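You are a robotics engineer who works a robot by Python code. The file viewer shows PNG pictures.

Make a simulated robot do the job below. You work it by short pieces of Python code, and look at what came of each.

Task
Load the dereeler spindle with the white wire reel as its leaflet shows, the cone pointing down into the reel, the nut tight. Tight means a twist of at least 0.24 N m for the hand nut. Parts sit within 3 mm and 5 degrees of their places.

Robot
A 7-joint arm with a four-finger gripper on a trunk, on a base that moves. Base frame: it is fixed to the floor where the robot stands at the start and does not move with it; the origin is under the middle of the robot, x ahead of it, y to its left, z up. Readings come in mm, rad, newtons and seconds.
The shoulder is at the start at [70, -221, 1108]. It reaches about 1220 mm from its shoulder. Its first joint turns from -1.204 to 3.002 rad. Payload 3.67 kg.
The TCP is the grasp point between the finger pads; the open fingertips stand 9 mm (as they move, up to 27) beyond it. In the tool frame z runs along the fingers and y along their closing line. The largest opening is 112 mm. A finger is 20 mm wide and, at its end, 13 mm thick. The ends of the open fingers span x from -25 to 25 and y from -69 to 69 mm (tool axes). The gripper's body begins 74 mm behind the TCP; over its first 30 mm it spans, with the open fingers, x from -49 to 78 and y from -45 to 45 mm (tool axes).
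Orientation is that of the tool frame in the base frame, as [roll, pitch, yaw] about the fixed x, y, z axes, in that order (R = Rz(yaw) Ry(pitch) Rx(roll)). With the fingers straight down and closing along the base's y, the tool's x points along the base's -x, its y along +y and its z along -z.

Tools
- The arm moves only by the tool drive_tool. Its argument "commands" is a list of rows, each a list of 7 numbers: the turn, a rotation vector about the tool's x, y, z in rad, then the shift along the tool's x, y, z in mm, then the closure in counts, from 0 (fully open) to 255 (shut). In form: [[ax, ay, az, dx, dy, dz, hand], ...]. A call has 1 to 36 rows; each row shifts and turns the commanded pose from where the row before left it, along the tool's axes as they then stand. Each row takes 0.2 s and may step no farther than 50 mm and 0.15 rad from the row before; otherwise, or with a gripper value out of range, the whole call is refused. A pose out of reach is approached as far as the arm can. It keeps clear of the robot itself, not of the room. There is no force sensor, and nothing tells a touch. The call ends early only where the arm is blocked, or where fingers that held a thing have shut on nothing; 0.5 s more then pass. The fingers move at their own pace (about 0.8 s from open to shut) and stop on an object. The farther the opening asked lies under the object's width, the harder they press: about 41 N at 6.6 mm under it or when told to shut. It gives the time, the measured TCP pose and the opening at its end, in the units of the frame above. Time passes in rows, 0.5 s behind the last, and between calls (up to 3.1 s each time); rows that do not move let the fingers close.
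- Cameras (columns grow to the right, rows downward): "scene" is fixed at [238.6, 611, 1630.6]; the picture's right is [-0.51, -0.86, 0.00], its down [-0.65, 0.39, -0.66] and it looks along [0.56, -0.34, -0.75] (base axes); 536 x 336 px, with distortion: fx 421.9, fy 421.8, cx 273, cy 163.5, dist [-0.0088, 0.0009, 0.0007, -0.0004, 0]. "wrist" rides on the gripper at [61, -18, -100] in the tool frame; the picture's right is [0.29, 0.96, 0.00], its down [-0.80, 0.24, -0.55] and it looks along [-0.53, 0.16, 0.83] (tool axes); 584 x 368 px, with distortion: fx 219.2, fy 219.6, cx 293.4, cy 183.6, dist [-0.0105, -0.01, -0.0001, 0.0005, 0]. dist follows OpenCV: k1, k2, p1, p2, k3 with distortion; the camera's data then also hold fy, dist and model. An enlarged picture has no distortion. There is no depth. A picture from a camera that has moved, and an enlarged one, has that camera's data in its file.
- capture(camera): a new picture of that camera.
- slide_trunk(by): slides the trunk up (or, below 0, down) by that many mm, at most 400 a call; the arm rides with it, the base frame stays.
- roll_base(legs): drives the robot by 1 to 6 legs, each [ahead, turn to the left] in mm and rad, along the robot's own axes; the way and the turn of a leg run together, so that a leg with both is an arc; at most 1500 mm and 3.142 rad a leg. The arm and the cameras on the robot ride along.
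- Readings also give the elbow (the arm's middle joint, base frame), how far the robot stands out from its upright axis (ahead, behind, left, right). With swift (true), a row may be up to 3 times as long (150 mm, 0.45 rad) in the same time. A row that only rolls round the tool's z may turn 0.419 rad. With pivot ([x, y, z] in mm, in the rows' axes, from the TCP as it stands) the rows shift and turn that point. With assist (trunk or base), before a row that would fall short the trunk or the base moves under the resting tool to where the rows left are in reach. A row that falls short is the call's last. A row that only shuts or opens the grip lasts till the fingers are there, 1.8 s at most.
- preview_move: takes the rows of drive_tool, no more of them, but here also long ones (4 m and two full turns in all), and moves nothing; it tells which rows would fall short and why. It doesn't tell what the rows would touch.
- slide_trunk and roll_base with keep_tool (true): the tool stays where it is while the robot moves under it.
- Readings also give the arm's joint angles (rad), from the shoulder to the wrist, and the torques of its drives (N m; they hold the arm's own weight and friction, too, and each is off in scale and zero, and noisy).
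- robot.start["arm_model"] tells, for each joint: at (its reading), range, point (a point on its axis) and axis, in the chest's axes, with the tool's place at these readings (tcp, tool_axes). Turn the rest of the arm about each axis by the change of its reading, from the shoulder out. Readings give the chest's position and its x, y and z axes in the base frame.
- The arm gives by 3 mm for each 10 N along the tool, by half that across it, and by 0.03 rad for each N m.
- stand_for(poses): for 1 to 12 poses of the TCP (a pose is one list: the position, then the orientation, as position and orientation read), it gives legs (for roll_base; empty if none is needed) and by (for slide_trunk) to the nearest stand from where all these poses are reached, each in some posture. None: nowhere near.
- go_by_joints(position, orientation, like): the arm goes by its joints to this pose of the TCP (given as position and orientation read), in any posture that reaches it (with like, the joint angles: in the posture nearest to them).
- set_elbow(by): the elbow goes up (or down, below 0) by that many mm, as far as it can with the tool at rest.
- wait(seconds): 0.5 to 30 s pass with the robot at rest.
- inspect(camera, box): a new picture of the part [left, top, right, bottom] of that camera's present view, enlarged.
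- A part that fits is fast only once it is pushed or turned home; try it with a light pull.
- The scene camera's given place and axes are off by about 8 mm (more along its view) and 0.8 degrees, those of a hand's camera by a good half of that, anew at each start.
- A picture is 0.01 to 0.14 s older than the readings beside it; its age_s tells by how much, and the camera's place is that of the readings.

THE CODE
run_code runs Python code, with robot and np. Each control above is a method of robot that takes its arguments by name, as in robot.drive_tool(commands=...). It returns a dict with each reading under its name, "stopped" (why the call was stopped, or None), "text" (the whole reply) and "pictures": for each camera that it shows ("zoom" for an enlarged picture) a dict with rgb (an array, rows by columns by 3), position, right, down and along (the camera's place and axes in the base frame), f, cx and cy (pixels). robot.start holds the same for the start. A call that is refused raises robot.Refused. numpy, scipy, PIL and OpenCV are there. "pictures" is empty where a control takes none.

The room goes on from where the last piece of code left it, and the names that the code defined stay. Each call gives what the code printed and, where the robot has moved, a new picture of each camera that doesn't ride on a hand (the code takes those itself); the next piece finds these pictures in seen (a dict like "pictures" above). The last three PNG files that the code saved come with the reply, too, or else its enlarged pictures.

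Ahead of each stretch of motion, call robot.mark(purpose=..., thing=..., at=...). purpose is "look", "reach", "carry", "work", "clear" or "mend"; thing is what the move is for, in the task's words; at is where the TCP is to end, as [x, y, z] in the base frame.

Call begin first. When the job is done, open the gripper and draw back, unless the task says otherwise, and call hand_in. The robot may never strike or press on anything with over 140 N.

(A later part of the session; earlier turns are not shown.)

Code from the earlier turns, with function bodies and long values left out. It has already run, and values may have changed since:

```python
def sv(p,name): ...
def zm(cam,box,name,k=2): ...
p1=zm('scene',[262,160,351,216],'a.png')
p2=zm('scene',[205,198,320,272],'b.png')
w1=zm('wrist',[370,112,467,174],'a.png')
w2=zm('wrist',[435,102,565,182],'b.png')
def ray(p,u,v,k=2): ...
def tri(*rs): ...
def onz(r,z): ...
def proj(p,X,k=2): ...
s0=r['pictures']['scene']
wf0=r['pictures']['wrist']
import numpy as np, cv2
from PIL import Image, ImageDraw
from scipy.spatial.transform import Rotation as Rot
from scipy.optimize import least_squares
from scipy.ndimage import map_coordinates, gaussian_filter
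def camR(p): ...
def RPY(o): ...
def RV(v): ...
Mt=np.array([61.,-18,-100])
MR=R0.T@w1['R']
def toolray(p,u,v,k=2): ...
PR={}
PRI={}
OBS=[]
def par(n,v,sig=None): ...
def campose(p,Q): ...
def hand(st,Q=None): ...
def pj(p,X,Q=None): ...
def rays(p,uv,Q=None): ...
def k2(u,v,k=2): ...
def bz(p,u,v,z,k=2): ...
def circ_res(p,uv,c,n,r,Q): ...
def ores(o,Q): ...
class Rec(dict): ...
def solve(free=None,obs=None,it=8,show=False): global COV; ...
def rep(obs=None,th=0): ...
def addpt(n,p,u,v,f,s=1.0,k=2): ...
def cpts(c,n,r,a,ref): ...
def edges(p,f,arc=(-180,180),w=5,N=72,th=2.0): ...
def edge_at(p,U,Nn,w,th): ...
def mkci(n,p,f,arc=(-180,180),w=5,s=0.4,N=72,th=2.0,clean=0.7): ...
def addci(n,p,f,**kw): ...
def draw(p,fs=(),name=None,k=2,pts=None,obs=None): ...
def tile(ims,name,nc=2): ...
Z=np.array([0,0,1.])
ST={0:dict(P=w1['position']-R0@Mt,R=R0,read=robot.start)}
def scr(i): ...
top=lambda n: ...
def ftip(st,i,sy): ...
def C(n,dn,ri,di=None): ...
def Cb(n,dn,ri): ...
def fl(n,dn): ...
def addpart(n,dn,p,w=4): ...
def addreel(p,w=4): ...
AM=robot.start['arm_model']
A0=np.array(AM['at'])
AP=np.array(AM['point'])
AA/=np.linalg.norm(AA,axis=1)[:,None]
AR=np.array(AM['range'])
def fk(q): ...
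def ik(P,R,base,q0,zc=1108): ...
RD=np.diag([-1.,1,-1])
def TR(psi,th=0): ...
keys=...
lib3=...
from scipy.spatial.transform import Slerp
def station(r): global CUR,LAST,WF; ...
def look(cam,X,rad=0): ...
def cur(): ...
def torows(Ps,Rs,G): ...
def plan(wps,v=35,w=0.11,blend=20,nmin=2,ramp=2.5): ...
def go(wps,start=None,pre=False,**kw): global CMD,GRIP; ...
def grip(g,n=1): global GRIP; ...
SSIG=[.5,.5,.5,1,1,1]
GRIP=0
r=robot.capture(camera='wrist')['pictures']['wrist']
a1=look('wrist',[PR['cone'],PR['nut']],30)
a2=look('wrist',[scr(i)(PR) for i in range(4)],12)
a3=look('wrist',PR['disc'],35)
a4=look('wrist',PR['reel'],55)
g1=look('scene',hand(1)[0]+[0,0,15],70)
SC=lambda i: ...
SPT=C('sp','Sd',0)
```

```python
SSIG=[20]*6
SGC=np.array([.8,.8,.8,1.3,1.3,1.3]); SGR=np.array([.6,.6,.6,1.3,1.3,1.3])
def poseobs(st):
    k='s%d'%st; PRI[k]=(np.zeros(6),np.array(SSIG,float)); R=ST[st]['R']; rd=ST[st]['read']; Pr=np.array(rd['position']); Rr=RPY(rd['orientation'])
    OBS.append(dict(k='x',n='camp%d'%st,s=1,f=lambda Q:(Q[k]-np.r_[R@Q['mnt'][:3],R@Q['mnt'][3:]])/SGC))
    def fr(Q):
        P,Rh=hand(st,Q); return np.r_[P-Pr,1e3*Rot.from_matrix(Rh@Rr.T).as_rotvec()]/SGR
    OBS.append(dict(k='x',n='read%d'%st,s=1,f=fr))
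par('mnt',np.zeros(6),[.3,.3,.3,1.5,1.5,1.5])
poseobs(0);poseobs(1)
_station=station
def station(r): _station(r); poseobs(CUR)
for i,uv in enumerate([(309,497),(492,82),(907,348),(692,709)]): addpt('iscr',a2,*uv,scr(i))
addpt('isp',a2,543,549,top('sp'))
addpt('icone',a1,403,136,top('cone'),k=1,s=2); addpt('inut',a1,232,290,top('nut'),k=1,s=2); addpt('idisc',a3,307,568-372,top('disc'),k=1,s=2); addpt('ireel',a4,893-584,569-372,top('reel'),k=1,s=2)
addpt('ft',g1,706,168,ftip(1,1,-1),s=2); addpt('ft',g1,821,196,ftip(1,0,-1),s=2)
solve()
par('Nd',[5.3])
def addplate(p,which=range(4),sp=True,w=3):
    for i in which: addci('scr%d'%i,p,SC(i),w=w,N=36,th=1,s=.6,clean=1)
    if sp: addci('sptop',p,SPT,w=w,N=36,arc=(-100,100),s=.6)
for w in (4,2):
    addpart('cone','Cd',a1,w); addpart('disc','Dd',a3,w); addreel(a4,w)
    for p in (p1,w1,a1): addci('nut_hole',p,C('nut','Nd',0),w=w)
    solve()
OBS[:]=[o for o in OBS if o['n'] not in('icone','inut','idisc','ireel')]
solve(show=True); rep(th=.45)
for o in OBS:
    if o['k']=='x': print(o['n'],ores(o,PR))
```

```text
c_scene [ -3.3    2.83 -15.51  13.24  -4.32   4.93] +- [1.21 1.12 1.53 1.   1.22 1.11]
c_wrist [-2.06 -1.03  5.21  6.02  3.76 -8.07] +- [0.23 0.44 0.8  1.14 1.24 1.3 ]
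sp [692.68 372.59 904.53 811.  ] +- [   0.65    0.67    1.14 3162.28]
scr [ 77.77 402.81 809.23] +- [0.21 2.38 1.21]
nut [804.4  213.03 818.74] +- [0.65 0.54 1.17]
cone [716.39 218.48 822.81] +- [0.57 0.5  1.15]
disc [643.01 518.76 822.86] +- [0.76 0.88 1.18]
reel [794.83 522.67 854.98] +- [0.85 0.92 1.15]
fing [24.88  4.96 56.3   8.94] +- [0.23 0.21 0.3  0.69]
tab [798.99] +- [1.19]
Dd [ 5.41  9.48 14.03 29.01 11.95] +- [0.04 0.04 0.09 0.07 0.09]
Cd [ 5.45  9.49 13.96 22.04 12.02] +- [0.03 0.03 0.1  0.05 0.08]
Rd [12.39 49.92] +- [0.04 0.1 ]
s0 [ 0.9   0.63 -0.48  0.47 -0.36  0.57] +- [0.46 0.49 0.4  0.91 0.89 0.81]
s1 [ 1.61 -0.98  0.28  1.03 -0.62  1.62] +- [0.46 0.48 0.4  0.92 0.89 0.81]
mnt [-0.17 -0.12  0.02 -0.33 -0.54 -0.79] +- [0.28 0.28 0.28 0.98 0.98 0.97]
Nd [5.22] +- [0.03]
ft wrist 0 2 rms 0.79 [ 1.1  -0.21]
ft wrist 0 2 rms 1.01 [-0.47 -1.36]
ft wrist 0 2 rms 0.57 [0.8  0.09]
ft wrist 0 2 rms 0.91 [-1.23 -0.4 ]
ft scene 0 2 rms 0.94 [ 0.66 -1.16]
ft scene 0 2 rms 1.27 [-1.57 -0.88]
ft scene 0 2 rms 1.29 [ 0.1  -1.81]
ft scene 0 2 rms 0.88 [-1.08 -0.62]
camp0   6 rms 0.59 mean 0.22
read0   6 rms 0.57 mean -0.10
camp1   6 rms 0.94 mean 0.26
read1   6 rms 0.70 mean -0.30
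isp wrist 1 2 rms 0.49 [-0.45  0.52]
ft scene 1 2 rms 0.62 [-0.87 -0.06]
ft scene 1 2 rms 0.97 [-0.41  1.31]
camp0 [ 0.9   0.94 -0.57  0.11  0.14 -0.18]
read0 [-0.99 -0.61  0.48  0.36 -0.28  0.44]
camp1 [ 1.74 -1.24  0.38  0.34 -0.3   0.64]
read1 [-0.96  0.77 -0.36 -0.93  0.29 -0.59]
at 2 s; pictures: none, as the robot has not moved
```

```python
PSI=14
d=PR['disc']
robot.mark(purpose='reach',thing='brass disc for the dereeler spindle',at=[float(d[0]),float(d[1]),826])
r=go([([d[0],d[1],915],TR(PSI),80),([d[0],d[1],868],TR(PSI),80)])
b1=look('wrist',PR['disc']-14*Z,36)
P,R=hand(CUR)
b2=look('wrist',[P+R@np.array([x,y,22]) for x in(-28,28) for y in(-42,42)],3)
g2=look('scene',P-20*Z,70)
draw(b1,fl('disc','Dd')[:3],name='a.png'); draw(b2,name='b.png'); draw(g2,name='c.png');
```

```text
st 2 t 5.5 stopped None P [643.1 519.1 868.1] gap 78.1 | cam-read [-1.7  -0.3  -0.02] [-3.53 -1.57  0.42]
   q [2.264, -0.234, 0.215, 1.456, -0.026, -0.787, 0.738] tau [59.9, 7.57, -1.24, -10.62, 0.03, 0.04, 0.1]
   rows 13 err [0.09 0.34 0.1 ] [ 1.06  2.32 -1.76]
at 5 s; pictures: scene, a.png, b.png, c.png
```

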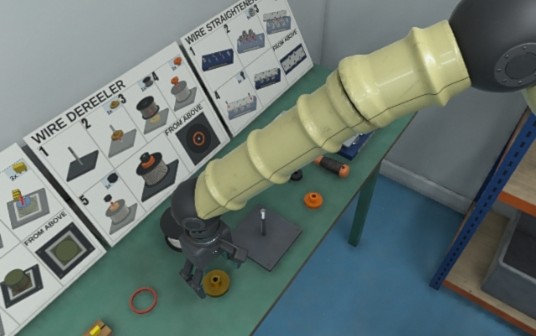

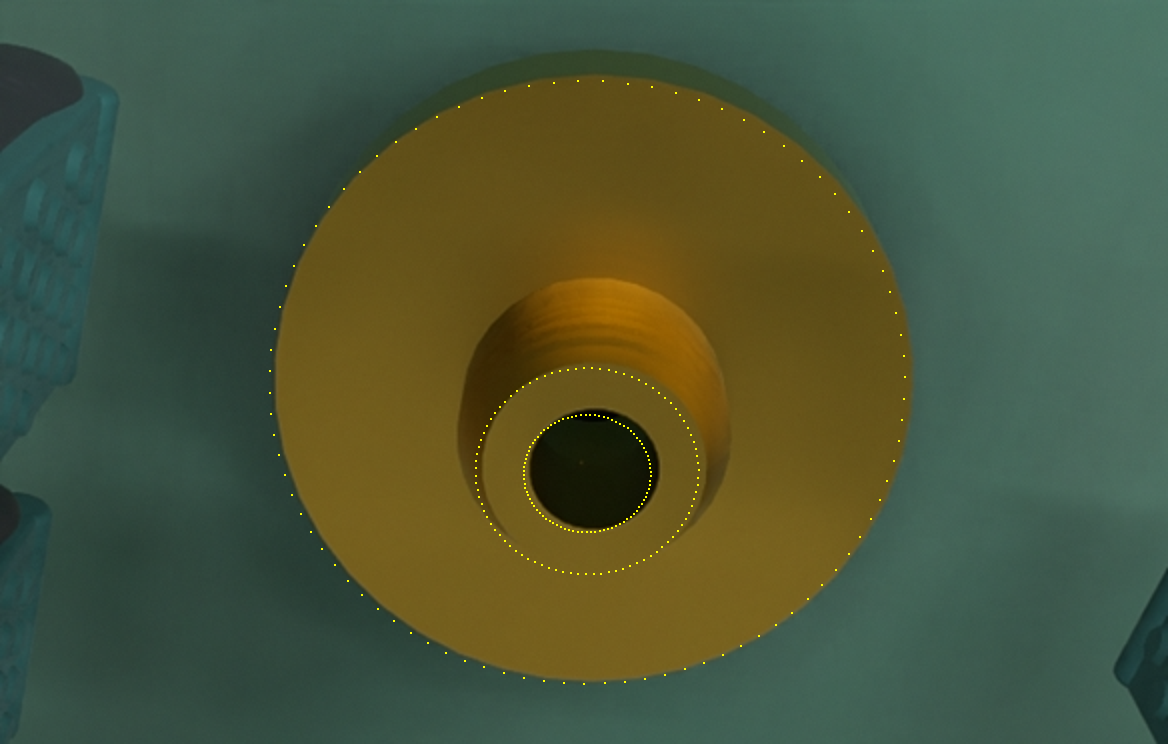

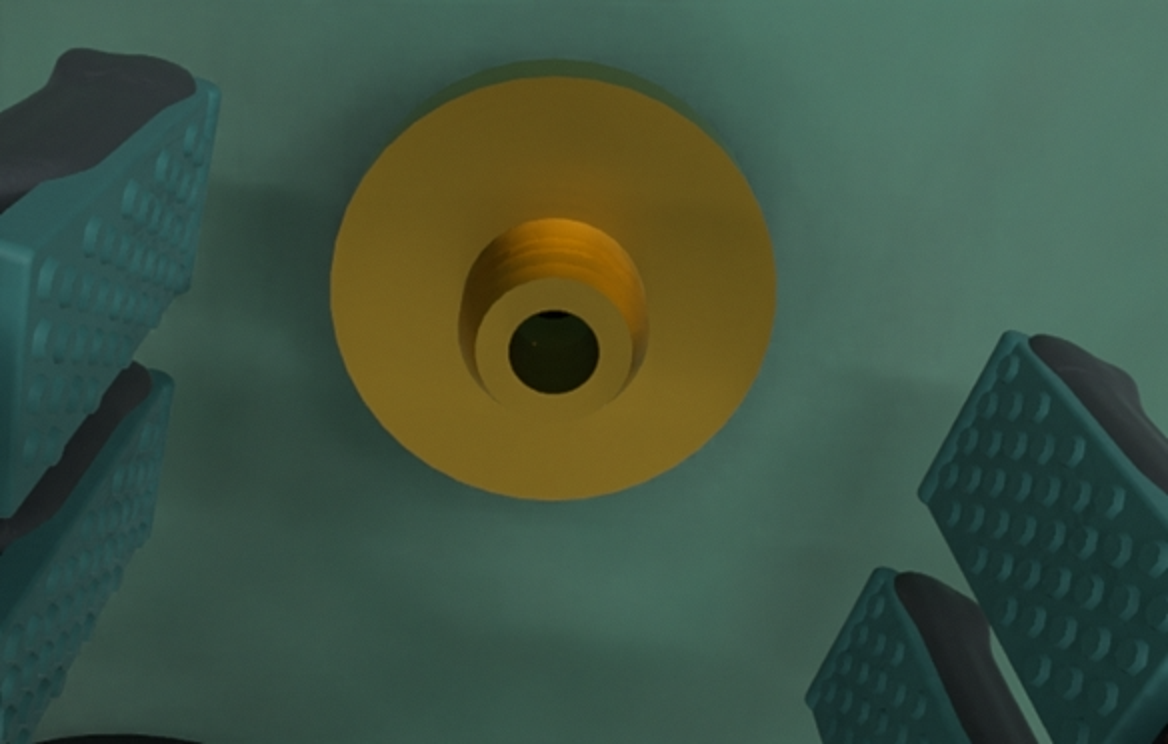

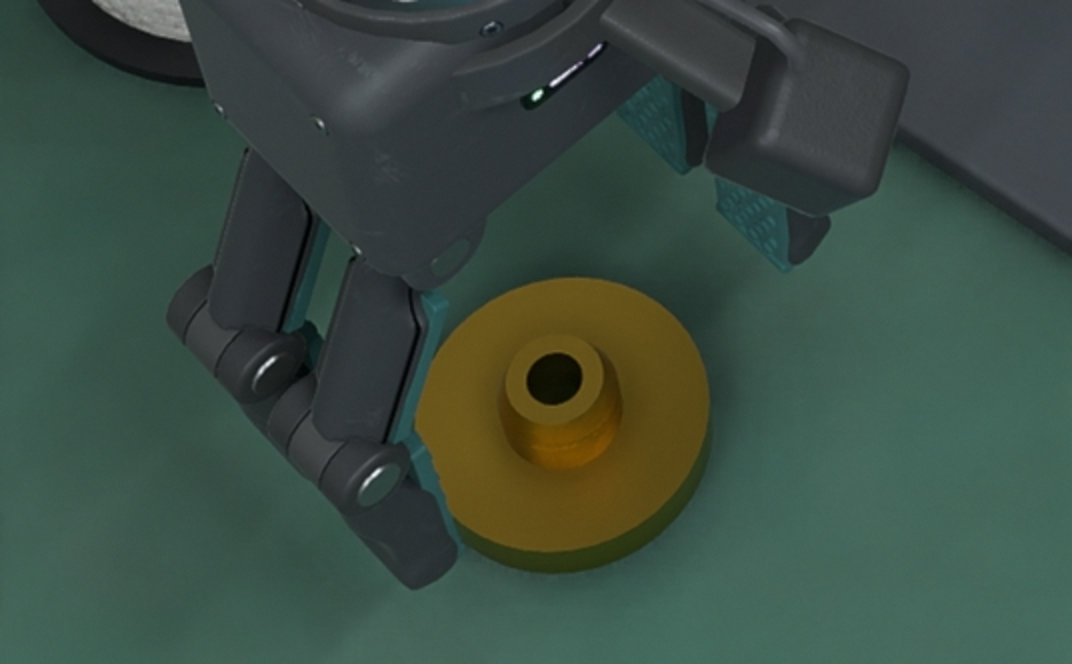

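```python
for w in (6,2):
    addpart('disc','Dd',b1,w); solve()
def ftp(st,key,i,sy):
    def f(Q):
        F=Q['fing']; K=Q[key]; P,R=hand(st,Q); return P+R@np.array([[F[0],F[1],-F[1],-F[0]][i],K[2]+sy*K[0],K[1]])
    return f
par('F78',[39,20,0],[2,9,.3])
for (i,sy,u,v) in [(0,-1,219,88),(1,-1,189,289),(2,-1,173,376),(3,-1,152,533),(0,1,1007,331),(1,1,919,496),(2,1,877,568),(3,1,806,700)]:
    addpt('ft',b2,u,v,ftp(2,'F78',i,sy),s=2)
addpt('ft',g2,786,269,ftp(2,'F78',0,-1),s=2); addpt('ft',g2,681,173,ftp(2,'F78',2,-1),s=2)
b3=look('wrist',[scr(2)(PR)],10); b4=look('wrist',[scr(1)(PR)],10); b5=look('wrist',PR['reel'],50)
solve(show=True); rep(th=.6)
tile([draw(p,[SC(i) for i in range(4)]+[SPT,C('reel','Rd',0),C('reel','Rd',1),Cb('reel','Rd',1)],k=1) for p in (b3,b4,b5) if p]+[Image.fromarray(WF['rgb'])],'a.png')
```

```text
out of view [-8.55 10.27]
c_scene [ -3.86   2.75 -15.68  13.26  -3.99   5.41] +- [1.02 1.05 1.05 0.97 1.08 0.82]
c_wrist [-1.99 -1.01  5.29  6.12  3.19 -7.92] +- [0.2  0.43 0.79 1.03 1.01 1.08]
sp [692.94 372.81 904.51 811.  ] +- [   0.47    0.41    1.   3162.28]
scr [ 77.79 402.24 809.19] +- [0.17 2.2  0.99]
nut [804.6  213.15 818.7 ] +- [0.49 0.4  0.95]
cone [716.57 218.65 822.77] +- [0.45 0.37 0.94]
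disc [643.35 519.04 822.84] +- [0.49 0.47 0.95]
reel [795.21 522.88 854.97] +- [0.54 0.5  0.95]
fing [24.79  4.97 56.27  8.93] +- [0.18 0.15 0.3  0.69]
tab [798.96] +- [0.96]
Dd [ 5.47  9.5  14.   29.01 11.99] +- [0.02 0.03 0.08 0.05 0.05]
Cd [ 5.45  9.5  13.96 22.05 12.03] +- [0.03 0.03 0.1  0.04 0.07]
Rd [12.4  49.94] +- [0.04 0.07]
s0 [ 0.88  0.67 -0.41  1.   -0.29  0.44] +- [0.45 0.45 0.38 0.84 0.84 0.76]
s1 [ 1.78 -0.82  0.41  1.45 -0.46  1.5 ] +- [0.35 0.36 0.35 0.86 0.84 0.77]
mnt [-0.28 -0.13  0.02 -1.1  -0.27 -0.56] +- [0.27 0.27 0.27 0.86 0.86 0.85]
Nd [5.22] +- [0.03]
s2 [ 1.12 -0.03 -0.19  2.05  1.06  0.16] +- [0.4  0.41 0.38 0.95 0.96 1.01]
F78 [39.35 21.17 -0.04] +- [0.26 0.83 0.18]
ft wrist 0 2 rms 0.72 [0.99 0.23]
ft wrist 0 2 rms 1.05 [-0.49 -1.41]
ft wrist 0 2 rms 0.89 [-1.15 -0.51]
ft scene 0 2 rms 0.93 [ 0.78 -1.05]
ft scene 0 2 rms 1.32 [-1.64 -0.9 ]
ft scene 0 2 rms 1.30 [ 0.07 -1.83]
ft scene 0 2 rms 1.08 [-1.31 -0.78]
read0   6 rms 0.64 mean -0.01
camp1   6 rms 1.00 mean 0.27
read1   6 rms 0.65 mean -0.11
ft scene 1 2 rms 0.90 [-0.52  1.16]
camp2   6 rms 0.62 mean 0.34
read2   6 rms 0.71 mean -0.49
ft wrist 2 2 rms 0.63 [0.28 0.85]
ft wrist 2 2 rms 1.46 [-1.87  0.86]
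ft scene 2 2 rms 1.76 [-0.81  2.36]
ft scene 2 2 rms 1.34 [1.12 1.54]
at 5 s; pictures: a.png
```

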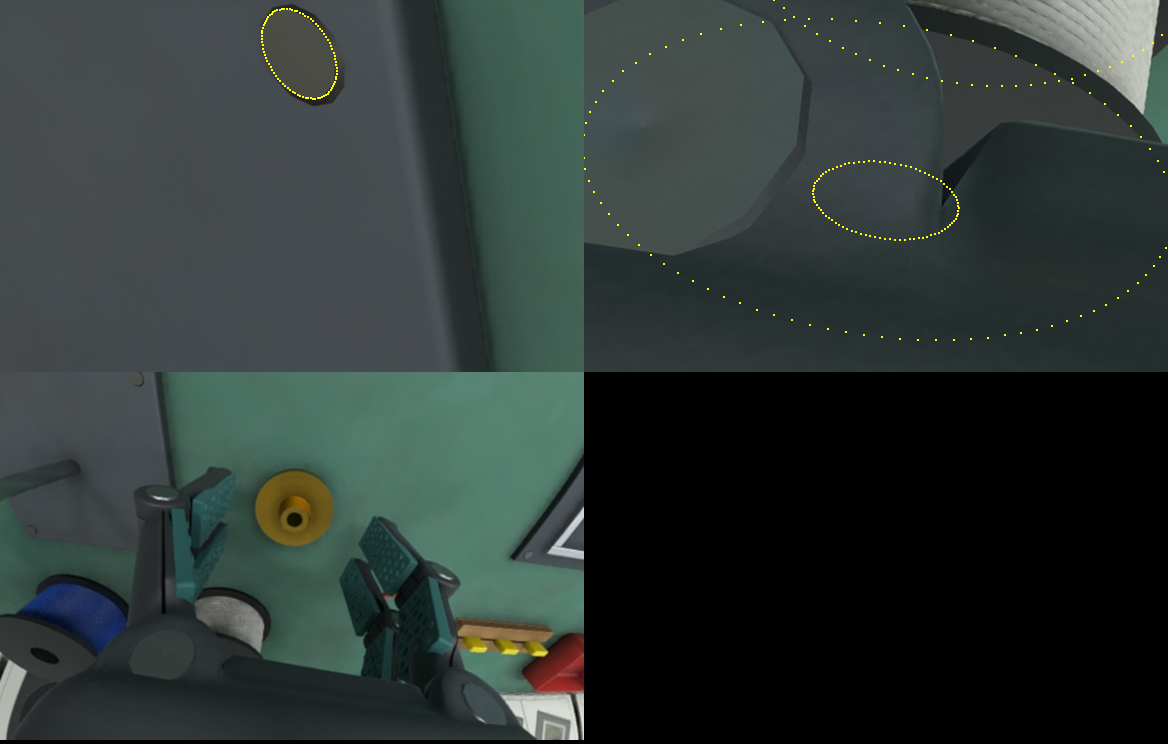

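```python
addci('scr2',b3,SC(2),w=3,th=.8,clean=1.0,s=.8); solve()
d=PR['disc']
r=go([([d[0],d[1],826.3],TR(PSI),100)],v=20)
r=grip(150)
c1=look('wrist',PR['disc']-14*Z,36); g3=look('scene',PR['disc'],50)
draw(c1,fl('disc','Dd')[:3],name='a.png'); draw(g3,fl('disc','Dd')[:3],name='b.png');
```

```text
st 3 t 7.5 stopped None P [643.7 518.5 826.5] gap 67.9 | cam-read [-1.12  0.72  0.36] [-3.84 -3.69 -3.45]
   q [2.206, -0.246, 0.201, 1.447, -0.026, -0.742, 0.738] tau [60.6, 7.05, -2.07, -10.66, 0.06, -0.17, 0.16]
   rows 5 err [ 0.36 -0.55  0.2 ] [0.58 4.27 0.24]
st 4 t 8.0 stopped None P [643.4 519.2 826.9] gap 55.6 | cam-read [-1.96 -0.11  0.7 ] [0.46 1.21 2.79]
   q [2.208, -0.246, 0.201, 1.445, -0.026, -0.745, 0.738] tau [60.67, 7.14, -1.53, -10.71, 0.06, 0.0, 0.23]
at 8 s; pictures: scene, a.png, b.png
```

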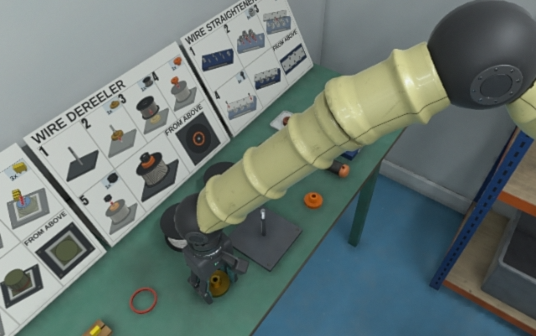

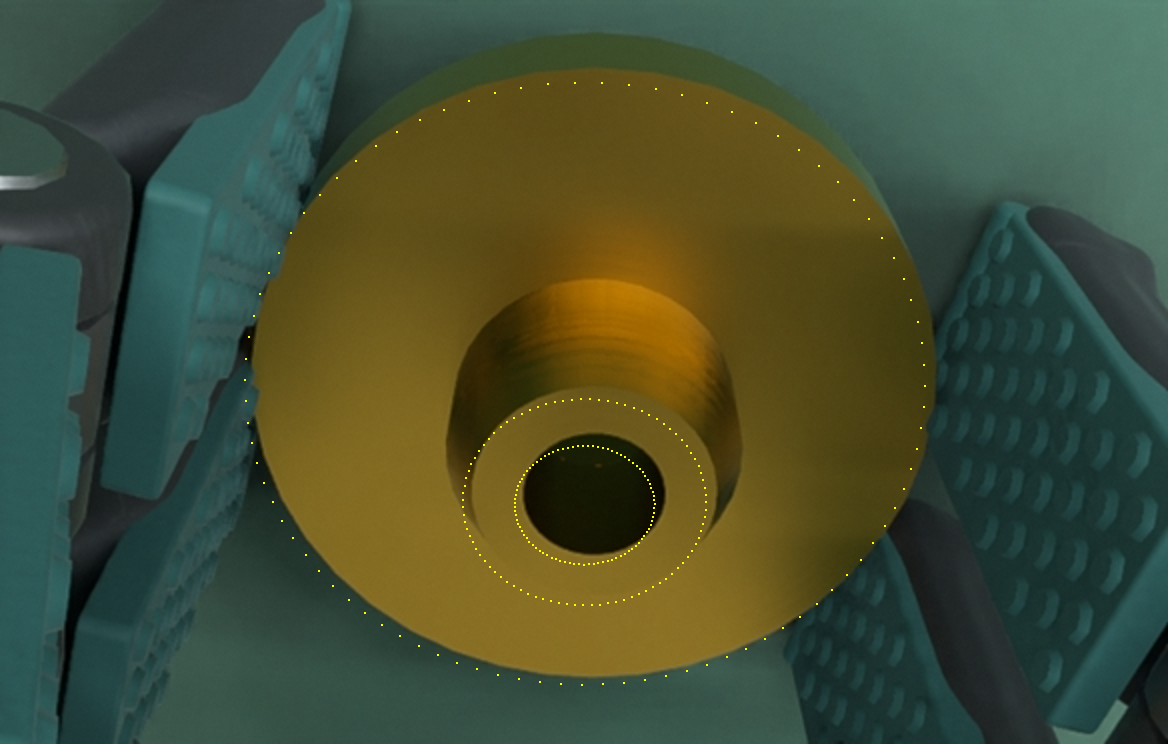

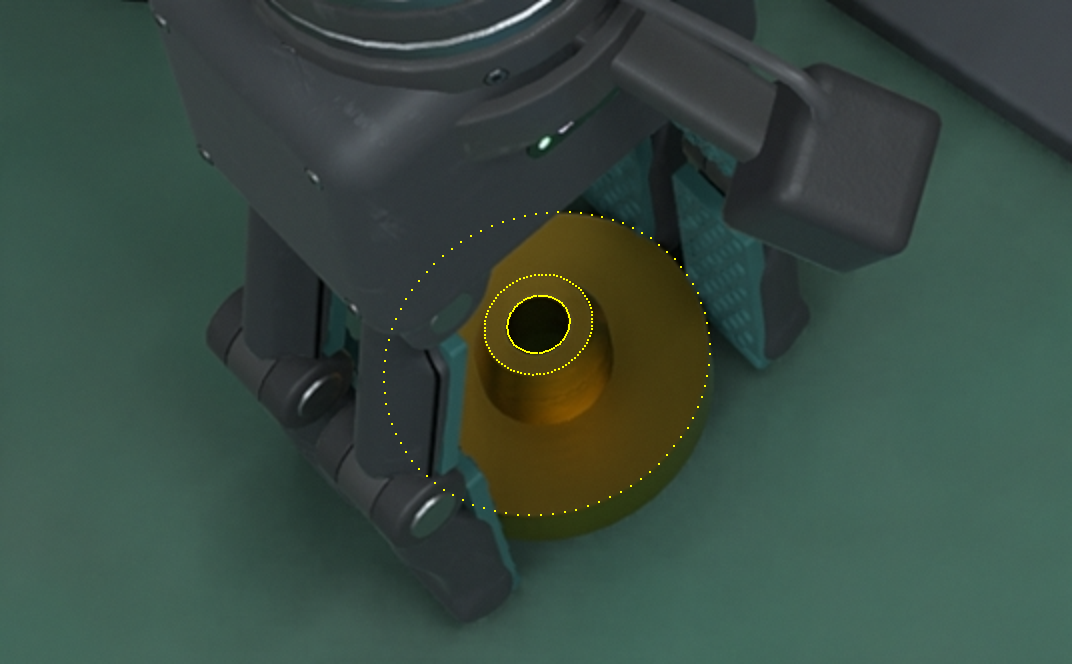

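```python
SGC[:]=[.6,.6,.6,2,2,2]; SGR[:]=[.4,.4,.4,2,2,2]; PRI['mnt']=(np.zeros(6),np.array([1.5,1.5,1.5,2.5,2.5,2.5]))
s=PR['sp']; d=PR['disc']
robot.mark(purpose='carry',thing='brass disc onto the dereeler spindle',at=[float(s[0]),float(s[1]),836])
r=go([([d[0]+3,d[1]-8,955],TR(PSI),150),([s[0],s[1],955],TR(PSI),150),([s[0],s[1],937],TR(PSI),150)],blend=30,v=30)
def H(key,st,r,dep=0):
    "part held: key=[x,y,z,ax,ay] in tool frame (mrad); dep along the tool's z"
    def f(Q):
        K=Q[key]; P,R=hand(st,Q); n=RV([K[3]*1e-3,K[4]*1e-3,0])@Z
        return P+R@(K[:3]+n*dep),R@n,r
    return f
par('hD',[0,0,3.7,0,0],[3,3,3,30,30])
def HD(st): return [H('hD',st,5.47),H('hD',st,9.5),H('hD',st,29.01,14),H('hD',st,29.01,24)]
P,R=hand(CUR)
c2=look('wrist',P-18*Z,36); g4=look('scene',P-25*Z,50)
sc=[look('wrist',scr(i)(PR),8) for i in range(4)]
tile([draw(c2,HD(CUR),k=1),Image.fromarray(WF['rgb'])]+[draw(p,[SC(i) for i in range(4)],k=1) for p in sc if p],'a.png'); draw(g4,HD(CUR)+[SPT],name='b.png');
```

```text
st 5 t 11.0 stopped None P [693.8 372.2 935.2] gap 55.6 | cam-read [-1.82 -0.6  -0.08] [-0.81 -2.94 -3.12]
   q [2.449, -0.049, 0.147, 1.705, -0.079, -0.74, 0.607] tau [56.85, 3.4, -0.37, -10.98, -0.01, 0.01, 0.1]
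   rows 13 err [ 0.86 -0.58 -1.8 ] [ 6.15 -1.56  0.25]
at 11 s; pictures: scene, a.png, b.png
```

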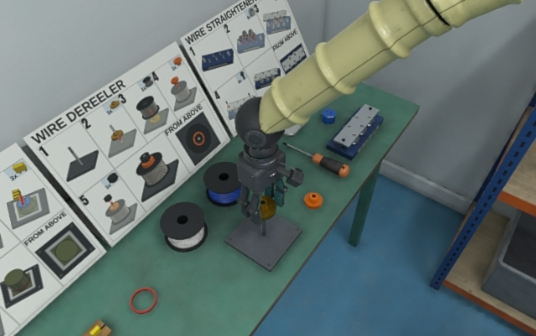

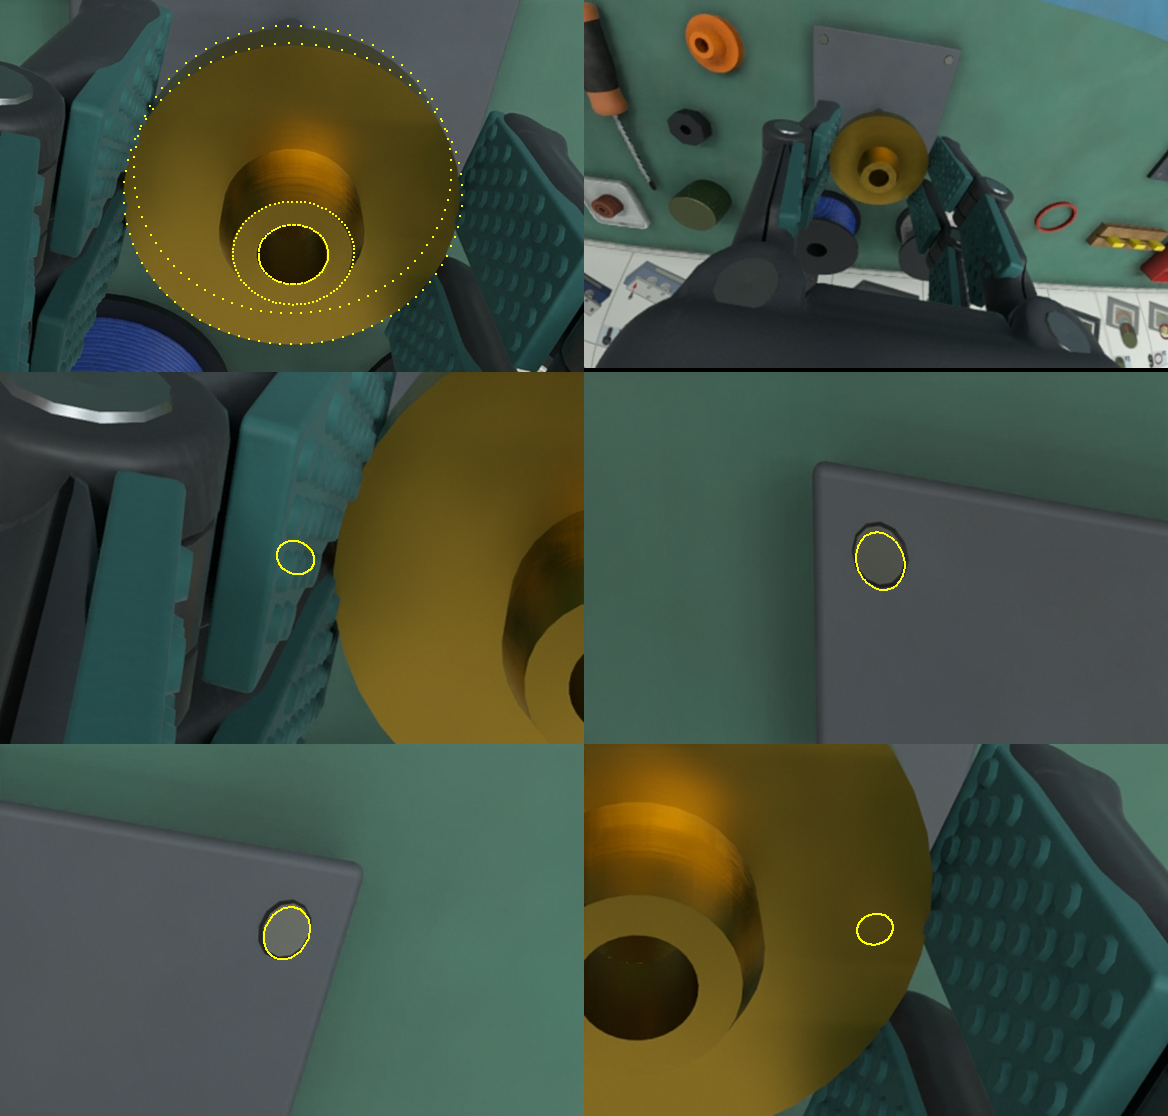

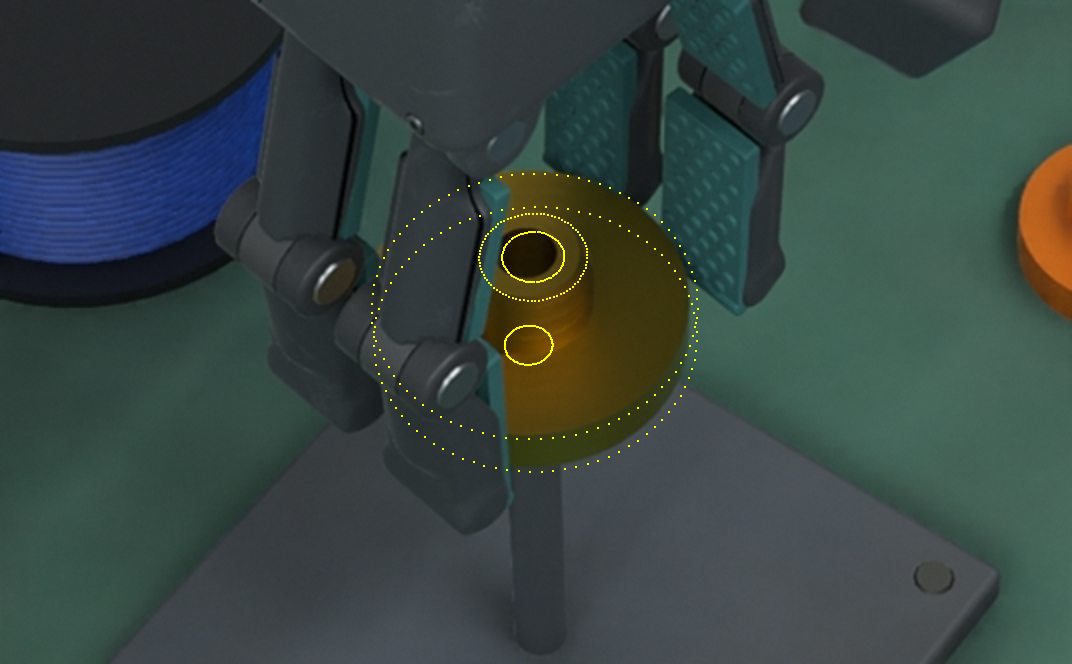

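```python
lib4=r'''
POL=[0]
def edges(p,f,arc=(-180,180),w=5,N=72,th=2.0):
    c,n,r=f(PR); t,_=campose(p,PR); a=np.radians(np.linspace(arc[0],arc[1],N,endpoint=False))
    if n@(t-c)<0: n=-n
    U=pj(p,cpts(c,n,r,a,t-c)); T=pj(p,cpts(c,n,r,a+.01,t-c))-U; T/=np.linalg.norm(T,axis=1)[:,None]; Nn=np.c_[T[:,1],-T[:,0]]
    Nn*=np.sign(((U-pj(p,c))*Nn).sum(1))[:,None]
    return edge_at(p,U,Nn,w,th)
def edge_at(p,U,Nn,w,th):
    if 'sm' not in p: p['sm']=gaussian_filter(p['rgb'].astype(float),(0.7,0.7,0))
    im=p['sm']; s=np.arange(-w-1,w+1.01,.25); out=[]
    for u,nn in zip(U,Nn):
        if not(w+2<u[0]<im.shape[1]-w-3 and w+2<u[1]<im.shape[0]-w-3): continue
        tt=np.array([-nn[1],nn[0]]); pr=0
        for dt in (-1,0,1):
            X=u+np.outer(s,nn)+dt*tt
            pr=pr+np.stack([map_coordinates(im[:,:,ch],[X[:,1],X[:,0]],order=1) for ch in range(3)],1)/3
        gr=np.linalg.norm(pr[6:]-pr[:-6],axis=1)/1.5 if POL[0]==0 else POL[0]*(pr[6:]-pr[:-6]).sum(1)/2.6
        ss=s[3:-3]; i=gr.argmax()
        if i==0 or i==len(gr)-1 or gr[i]<th: continue
        d=0.5*(gr[i-1]-gr[i+1])/(gr[i-1]-2*gr[i]+gr[i+1]-1e-9)
        out.append(u+nn*(ss[i]+d*.25))
    return np.array(out).reshape(-1,2)
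def addscr(p,which,w=3):
    POL[0]=-1
    for i in which: addci('scr%d'%i,p,SC(i),w=w,N=36,th=1,s=.6,clean=1)
    POL[0]=0
def addcyl(n,p,f,w=3,s=.5,th=1):
    "f -> (A,B,r): silhouette of a cylinder"
    A,B,r=f(PR); t,_=campose(p,PR); m=np.cross(B-A,A-t); m/=np.linalg.norm(m)
    for sg in(-1,1):
        X=A+np.outer(np.linspace(0,1,20),B-A); U=pj(p,X+sg*r*m); Nn=U-pj(p,X); Nn/=np.linalg.norm(Nn,axis=1)[:,None]
        uv=edge_at(p,U,Nn,w,th)
        if len(uv)<5: continue
        def ff(Q,uv=uv):
            A,B,r=f(Q); t,D,_=rays(p,uv,Q); m=np.cross(B-A,D); m/=np.linalg.norm(m,axis=1)[:,None]
            return np.median((abs(m@(A-t))-r)*p['f']/np.linalg.norm((A+B)/2-t))
        OBS[:]=[o for o in OBS if not(o['n']==n+str(sg) and o.get('p') is p)]
        OBS.append(dict(k='x',n=n+str(sg),p=p,uv=uv,f=ff,s=s))
'''
exec(lib4)
par('blue',bz(s0,671,530,855,3))
BL=C('blue','Rd',0)
pb=look('scene',PR['blue'],50); addci('blue',pb,BL,w=6); OBS.append(dict(k='x',n='bluez',s=.1,f=lambda Q:Q['blue'][2]-Q['reel'][2])); solve(free=['blue']); addci('blue',pb,BL,w=2)
e1=look('wrist',PR['cone']-12*Z,26); e2=look('wrist',PR['nut']-8*Z,22); e3=look('wrist',PR['blue'],20)
for p in (p2,w2,a2): addscr(p,range(4),w=2)
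POL[0]=-1
for p in (p2,w2,a2): addci('sptop',p,SPT,w=2,N=36,s=.5,th=1)
POL[0]=0
OBS[:]=[o for o in OBS if o['n'] not in('iscr','isp')]
SPC=lambda z0,z1:(lambda Q:(np.r_[Q['sp'][:2],z0],np.r_[Q['sp'][:2],z1],Q['Sd'][2]))
for p in (p2,w2,a2): addcyl('shaft',p,SPC(830,875),w=2)
for w in (6,2):
    F=HD(CUR)
    addci('hD0',c2,F[0],w=w); addci('hD1',c2,F[1],w=w,th=1,arc=(-120,120)); addci('hD2',c2,F[2],w=w); addci('hD3',c2,F[3],w=w,arc=(-40,40),th=1,s=.8)
    addscr(sc[1],[1],w); addscr(sc[2],[2],w); addpart('cone','Cd',e1,w); addci('nut_hole',e2,C('nut','Nd',0),w=w); addci('blue',e3,BL,w=w)
    addci('hD0',g4,F[0],w=min(w,4),arc=(-50,200)); addci('hD2',g4,F[2],w=min(w,4),arc=(0,160),th=1); addci('hD3',g4,F[3],w=min(w,4),arc=(0,70),th=1)
    solve()
solve(show=True); rep([o for o in OBS if o['n']!='ft'],th=.45)
c,n,_=HD(CUR)[3](PR); print('disc bottom',c,n*1e3,'off',c-PR['sp'][:3]); print(hand(CUR)[0])
tile([draw(p,k=1) for p in (c2,g4,e1,e2,e3,a2)],'a.png')
```

```text
c_scene [ -4.02   3.73 -15.46  14.52  -4.04   5.73] +- [0.78 0.8  0.81 0.67 0.82 0.63]
c_wrist [-1.95 -0.78  5.42  7.04  2.87 -8.02] +- [0.2  0.42 0.75 1.02 1.02 1.  ]
sp [693.73 372.76 904.46 811.  ] +- [   0.35    0.28    0.84 3162.28]
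scr [ 77.84 401.   809.38] +- [0.06 0.92 0.85]
nut [805.27 212.96 818.43] +- [0.38 0.29 0.84]
cone [717.24 218.51 822.51] +- [0.35 0.27 0.84]
disc [643.99 519.04 822.48] +- [0.37 0.32 0.85]
reel [795.94 522.85 854.58] +- [0.41 0.35 0.85]
fing [24.75  4.96 56.21  8.88] +- [0.18 0.15 0.29 0.67]
tab [798.59] +- [0.85]
Dd [ 5.47  9.5  14.02 29.02 11.99] +- [0.02 0.02 0.07 0.04 0.05]
Cd [ 5.5   9.5  14.   22.04 12.01] +- [0.02 0.02 0.06 0.02 0.05]
Rd [12.41 49.96] +- [0.03 0.06]
s0 [ 1.45  0.47 -0.5   1.43 -0.71  0.45] +- [0.32 0.3  0.28 0.97 1.   0.85]
s1 [ 2.17 -0.67  0.32  1.48 -1.    1.31] +- [0.25 0.25 0.24 0.99 1.   0.85]
Sd [3.96 3.39 4.9 ] +- [0.05 0.02 0.11]
mnt [-1.43 -0.48  0.2  -1.43  0.46 -0.87] +- [0.29 0.29 0.29 1.04 1.04 1.02]
Nd [5.27] +- [0.02]
s2 [ 1.65 -0.08 -0.51  2.17  1.34  1.61] +- [0.26 0.25 0.24 1.22 1.31 0.98]
F78 [39.25 20.94 -0.05] +- [0.25 0.81 0.18]
s3 [ 1.24 -0.54 -0.31  2.55  2.23  2.15] +- [0.34 0.34 0.34 1.5  1.5  1.5 ]
s4 [ 1.82  0.04 -0.55  0.41 -0.21 -0.96] +- [0.34 0.34 0.34 1.5  1.5  1.5 ]
s5 [1.52 0.5  0.32 0.83 3.75 1.23] +- [0.21 0.21 0.22 0.99 1.   0.88]
hD [-0.73 -0.12  4.68 -4.1  -4.64] +- [0.28 0.16 0.8  2.06 1.98]
blue [860.23 387.07 854.52] +- [0.43 0.33 0.85]
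camp0   6 rms 0.72 mean 0.05
read0   6 rms 0.69 mean -0.02
camp1   6 rms 1.11 mean -0.07
read1   6 rms 0.86 mean 0.09
disc_hub wrist 1 72 rms 0.45 mean -0.21
read2   6 rms 0.83 mean -0.36
scr2 wrist 2 64 rms 0.69 mean 0.52
camp3   6 rms 0.58 mean 0.11
read3   6 rms 0.53 mean -0.19
camp4   6 rms 0.57 mean -0.27
read4   6 rms 0.51 mean 0.28
camp5   6 rms 0.83 mean 0.56
read5   6 rms 0.59 mean -0.15
scr0 scene 0 22 rms 0.86 mean -0.73
scr1 scene 0 26 rms 0.80 mean -0.61
scr2 scene 0 26 rms 0.61 mean -0.39
scr3 scene 0 26 rms 0.71 mean -0.55
scr0 wrist 0 25 rms 0.66 mean -0.47
scr1 wrist 0 36 rms 0.55 mean -0.33
scr3 wrist 0 22 rms 0.52 mean -0.30
scr0 wrist 1 32 rms 0.73 mean -0.61
scr1 wrist 1 36 rms 0.54 mean -0.51
scr2 wrist 1 36 rms 0.73 mean -0.55
scr3 wrist 1 36 rms 0.95 mean -0.73
scr1 wrist 5 36 rms 0.56 mean 0.47
scr2 wrist 5 36 rms 0.55 mean 0.43
disc bottom [694.34 372.46 906.77] [   4.28   11.26 -999.93] off [ 0.61 -0.3   2.31]
[693.5  372.1  935.45]
at 11 s; pictures: a.png
```

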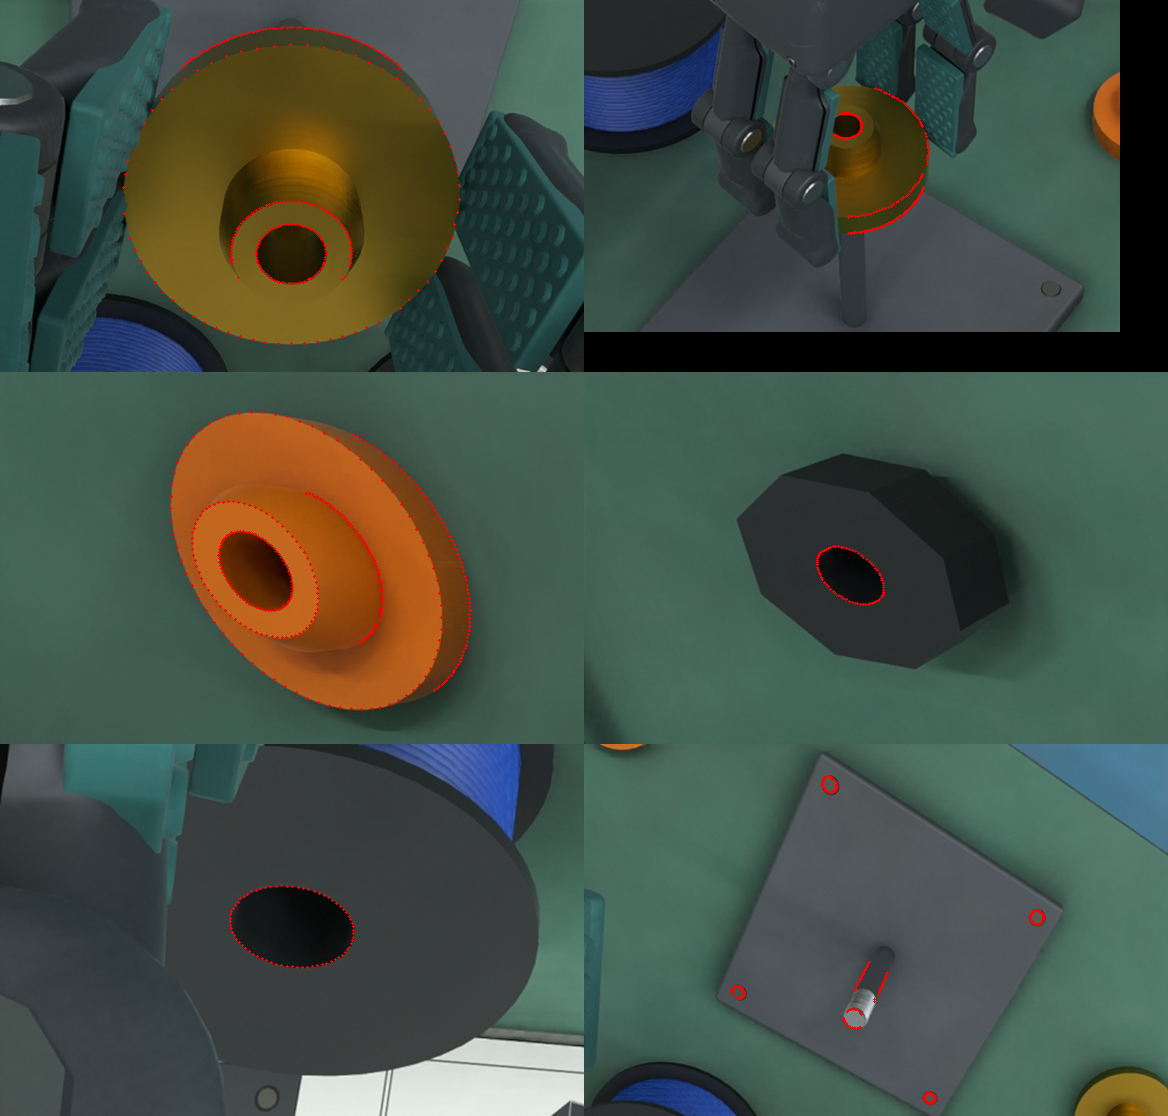

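```python
def aim(f,target,nt=-Z):
    "hand pose that puts circle f at target with normal nt"
    c,n,_=f(PR); P,R=hand(CUR); ax=np.cross(n,nt); s=np.linalg.norm(ax); E=RV(ax/s*np.arctan2(s,n@nt))
    return np.array(target)+E@(P-c),E@R
S=PR['sp'][:3].copy()
Pt,Rt=aim(HD(CUR)[3],S)
r=go([(Pt+1.0*Z,Rt,150),(Pt-10*Z,Rt,150)],start=hand(CUR),v=5,w=.01,blend=1,ramp=1.5)
def landmarks(scrs=(1,2),cone=True,nut=True,blue=True):
    L={}
    for i in scrs: L[i]=look('wrist',scr(i)(PR),8)
    if cone: L['c']=look('wrist',PR['cone']-12*Z,26)
    if nut: L['n']=look('wrist',PR['nut']-8*Z,22)
    if blue: L['b']=look('wrist',PR['blue'],20)
    k='s%d'%CUR; solve(free=[k])
    for w in (6,2):
        for n,p in L.items():
            if p is None: continue
            if n=='c': addpart('cone','Cd',p,w)
            elif n=='n': addci('nut_hole',p,C('nut','Nd',0),w=w)
            elif n=='b': addci('blue',p,BL,w=w)
            else: addscr(p,[n],w)
        solve(free=[k])
    return L
L=landmarks()
P,R=hand(CUR); c3=look('wrist',P-18*Z,36); g5=look('scene',P-25*Z,50)
def HDk(k,st): return [H(k,st,5.49),H(k,st,9.5),H(k,st,29.02,14),H(k,st,29.02,24)]
def fitdisc(cw,cs):
    k='hD%d'%CUR; par(k,PR['hD'],[3,3,3,30,30]); F=HDk(k,CUR)
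    for w in (5,2):
        addci('hD0',cw,F[0],w=w); addci('hD1',cw,F[1],w=w,th=1,arc=(-120,120)); addci('hD2',cw,F[2],w=w); addci('hD3',cw,F[3],w=w,arc=(-40,40),th=1,s=.8)
        addci('hD2',cs,F[2],w=min(w,3),arc=(0,160),th=1); addci('hD3',cs,F[3],w=min(w,3),arc=(0,70),th=1)
        solve(free=[k,'s%d'%CUR])
    c,n,_=F[3](PR); print(PR[k],PR['hD'],'\ndisc bottom',c,n*1e3,'off',c-PR['sp'][:3]); return F
F=fitdisc(c3,g5)
tile([draw(p,k=1) for p in (c3,g5)],'a.png')
```

```text
st 6 t 12.5 stopped None P [692.7 373.9 924.3] gap 55.6 | cam-read [-0.99 -1.15  0.03] [-1.14 -2.1   2.66]
   q [2.431, -0.061, 0.141, 1.696, -0.08, -0.74, 0.611] tau [56.08, 4.32, -1.02, -11.05, -0.07, -0.12, 0.13]
   rows 5 err [-0.31  1.18  1.16] [-5.43 -5.09 -1.09]
[-0.69 -0.11  4.67 -2.9  -3.52] [-0.73 -0.12  4.68 -4.1  -4.64] 
disc bottom [693.58 373.   895.39] [   6.41   -6.51 -999.96] off [-0.15  0.24 -9.07]
at 12 s; pictures: scene, a.png
```

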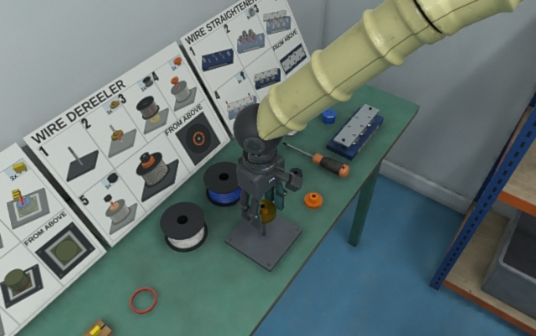

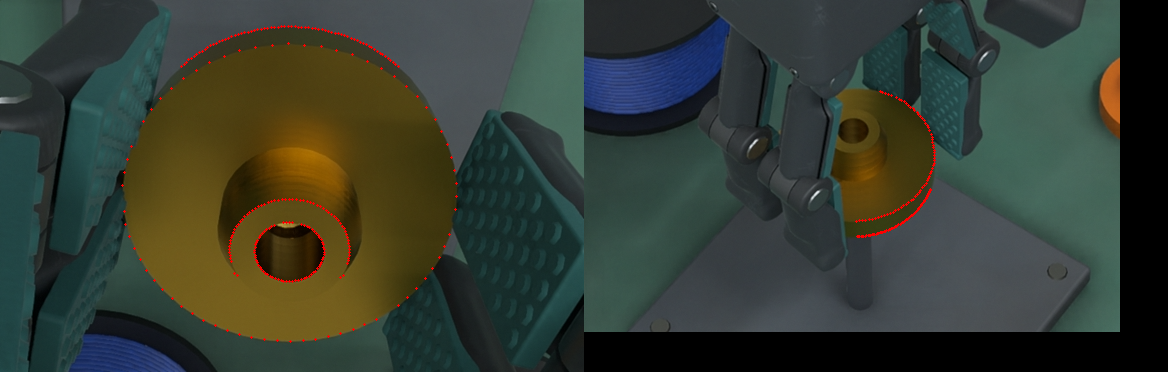

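```python
P,R=hand(CUR)
Pt2,Rt2=aim(F[3],[S[0],S[1],808.2])
Rm=Slerp([0,1],Rot.from_matrix([R,Rt2]))(0.7).as_matrix()
Pt2=np.r_[S[:2],808.2]+Rm@R.T@(P-F[3](PR)[0])
r=go([(Pt2,Rm,150)],start=(P,R),v=14)
L=landmarks(blue=False,nut=False)
P,R=hand(CUR); c3=look('wrist',P-18*Z,36); g5=look('scene',P-25*Z,50)
F=fitdisc(c3,g5)
tile([draw(p,k=1) for p in (c3,g5)]+[Image.fromarray(WF['rgb'])],'a.png')
```

```text
st 7 t 14.5 stopped None P [692.1 372.8 837. ] gap 55.6 | cam-read [-0.51  0.5   0.08] [ 1.49 -3.34 -1.29]
   q [2.309, -0.075, 0.127, 1.693, -0.079, -0.623, 0.609] tau [58.29, 2.57, 1.19, -9.29, 0.43, -0.19, 0.23]
   rows 9 err [-0.9   0.02  0.13] [-1.98  6.59  0.07]
[-0.69 -0.14  4.65 -3.98 -4.12] [-0.73 -0.12  4.68 -4.1  -4.64] 
disc bottom [693.23 373.14 808.54] [  -2.3    -2.87 -999.99] off [ -0.5    0.39 -95.91]
at 15 s; pictures: scene, a.png
```

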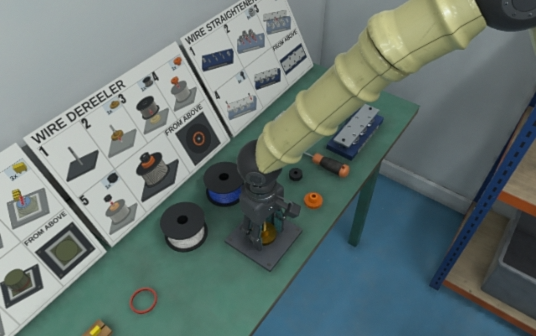

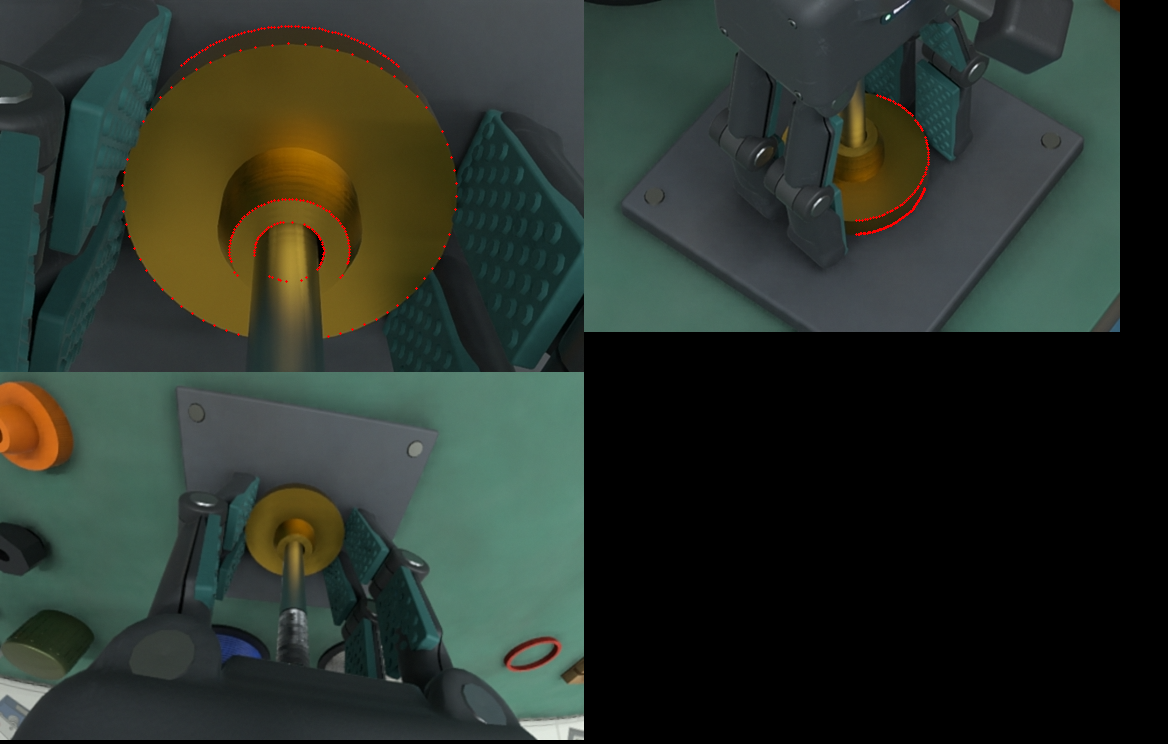

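```python
th1=look('wrist',[[S[0],S[1],880],[S[0],S[1],900]],7)
draw(th1,[(lambda Q,z=z:(np.r_[S[:2],z],Z,5.)) for z in (880,890,900)],name='a.png')
P,R=hand(CUR)
robot.mark(purpose='clear',thing='brass disc',at=[float(P[0]),float(P[1]),925])
def go2(pre,wps,start=None,post=(),**kw):
    "grip rows, then a path, then grip rows, in one call"
    global GRIP,CMD
    P,R=CMD if start is None else start
    g0=pre[-1] if len(pre) else GRIP
    rows=[[0,0,0,0,0,0,int(x)] for x in pre]+torows(*plan([(P,R,g0)]+list(wps),**kw))+[[0,0,0,0,0,0,int(x)] for x in post]
    r=robot.drive_tool(commands=rows); GRIP=rows[-1][6]; CMD=(np.array(wps[-1][0],float),wps[-1][1]); station(r)
    print('   rows',len(rows),'err',cur()[0]-CMD[0],1e3*Rot.from_matrix(cur()[1]@CMD[1].T).as_rotvec())
    return r
r=go2([90],[([S[0],S[1],925],TR(PSI),0)],v=30)
rl=PR['reel'].copy()
robot.mark(purpose='reach',thing='white wire reel',at=[float(rl[0]),float(rl[1]),849])
r=go2([],[([rl[0],rl[1],925],TR(PSI),0),([rl[0],rl[1],880],TR(PSI),0)],v=32,blend=30)
q1=look('wrist',PR['reel']-10*Z,56); g6=look('scene',PR['reel'],80)
RF=[C('reel','Rd',0),C('reel','Rd',1),Cb('reel','Rd',1)]
g7=look('scene',[S[0],S[1],850],50)
tile([draw(q1,RF,k=1),draw(g6,RF,k=1),Image.fromarray(WF['rgb']),draw(g7,k=1)],'b.png')
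```

```text
st 8 t 16.6 stopped None P [690.7 372.7 924. ] gap 109.5 | cam-read [0.56 0.13 1.23] [-1.59  1.46  1.44]
   q [2.431, -0.045, 0.15, 1.698, -0.084, -0.742, 0.604] tau [54.05, 3.64, -0.64, -10.41, -0.04, -0.17, 0.22]
   rows 7 err [-3.03 -0.06 -1.  ] [0.56 8.39 4.24]
st 9 t 19.1 stopped None P [794.5 523.4 879.6] gap 109.5 | cam-read [-1.72  0.52  0.34] [ 2.51  0.94 -1.9 ]
   q [2.084, -0.126, 0.14, 1.082, -0.063, -1.007, 0.609] tau [69.0, 3.27, -0.89, -12.04, -0.04, 0.04, 0.18]
   rows 10 err [-1.44  0.55 -0.4 ] [-1.87  9.84  4.24]
at 19 s; pictures: scene, a.png, b.png
```

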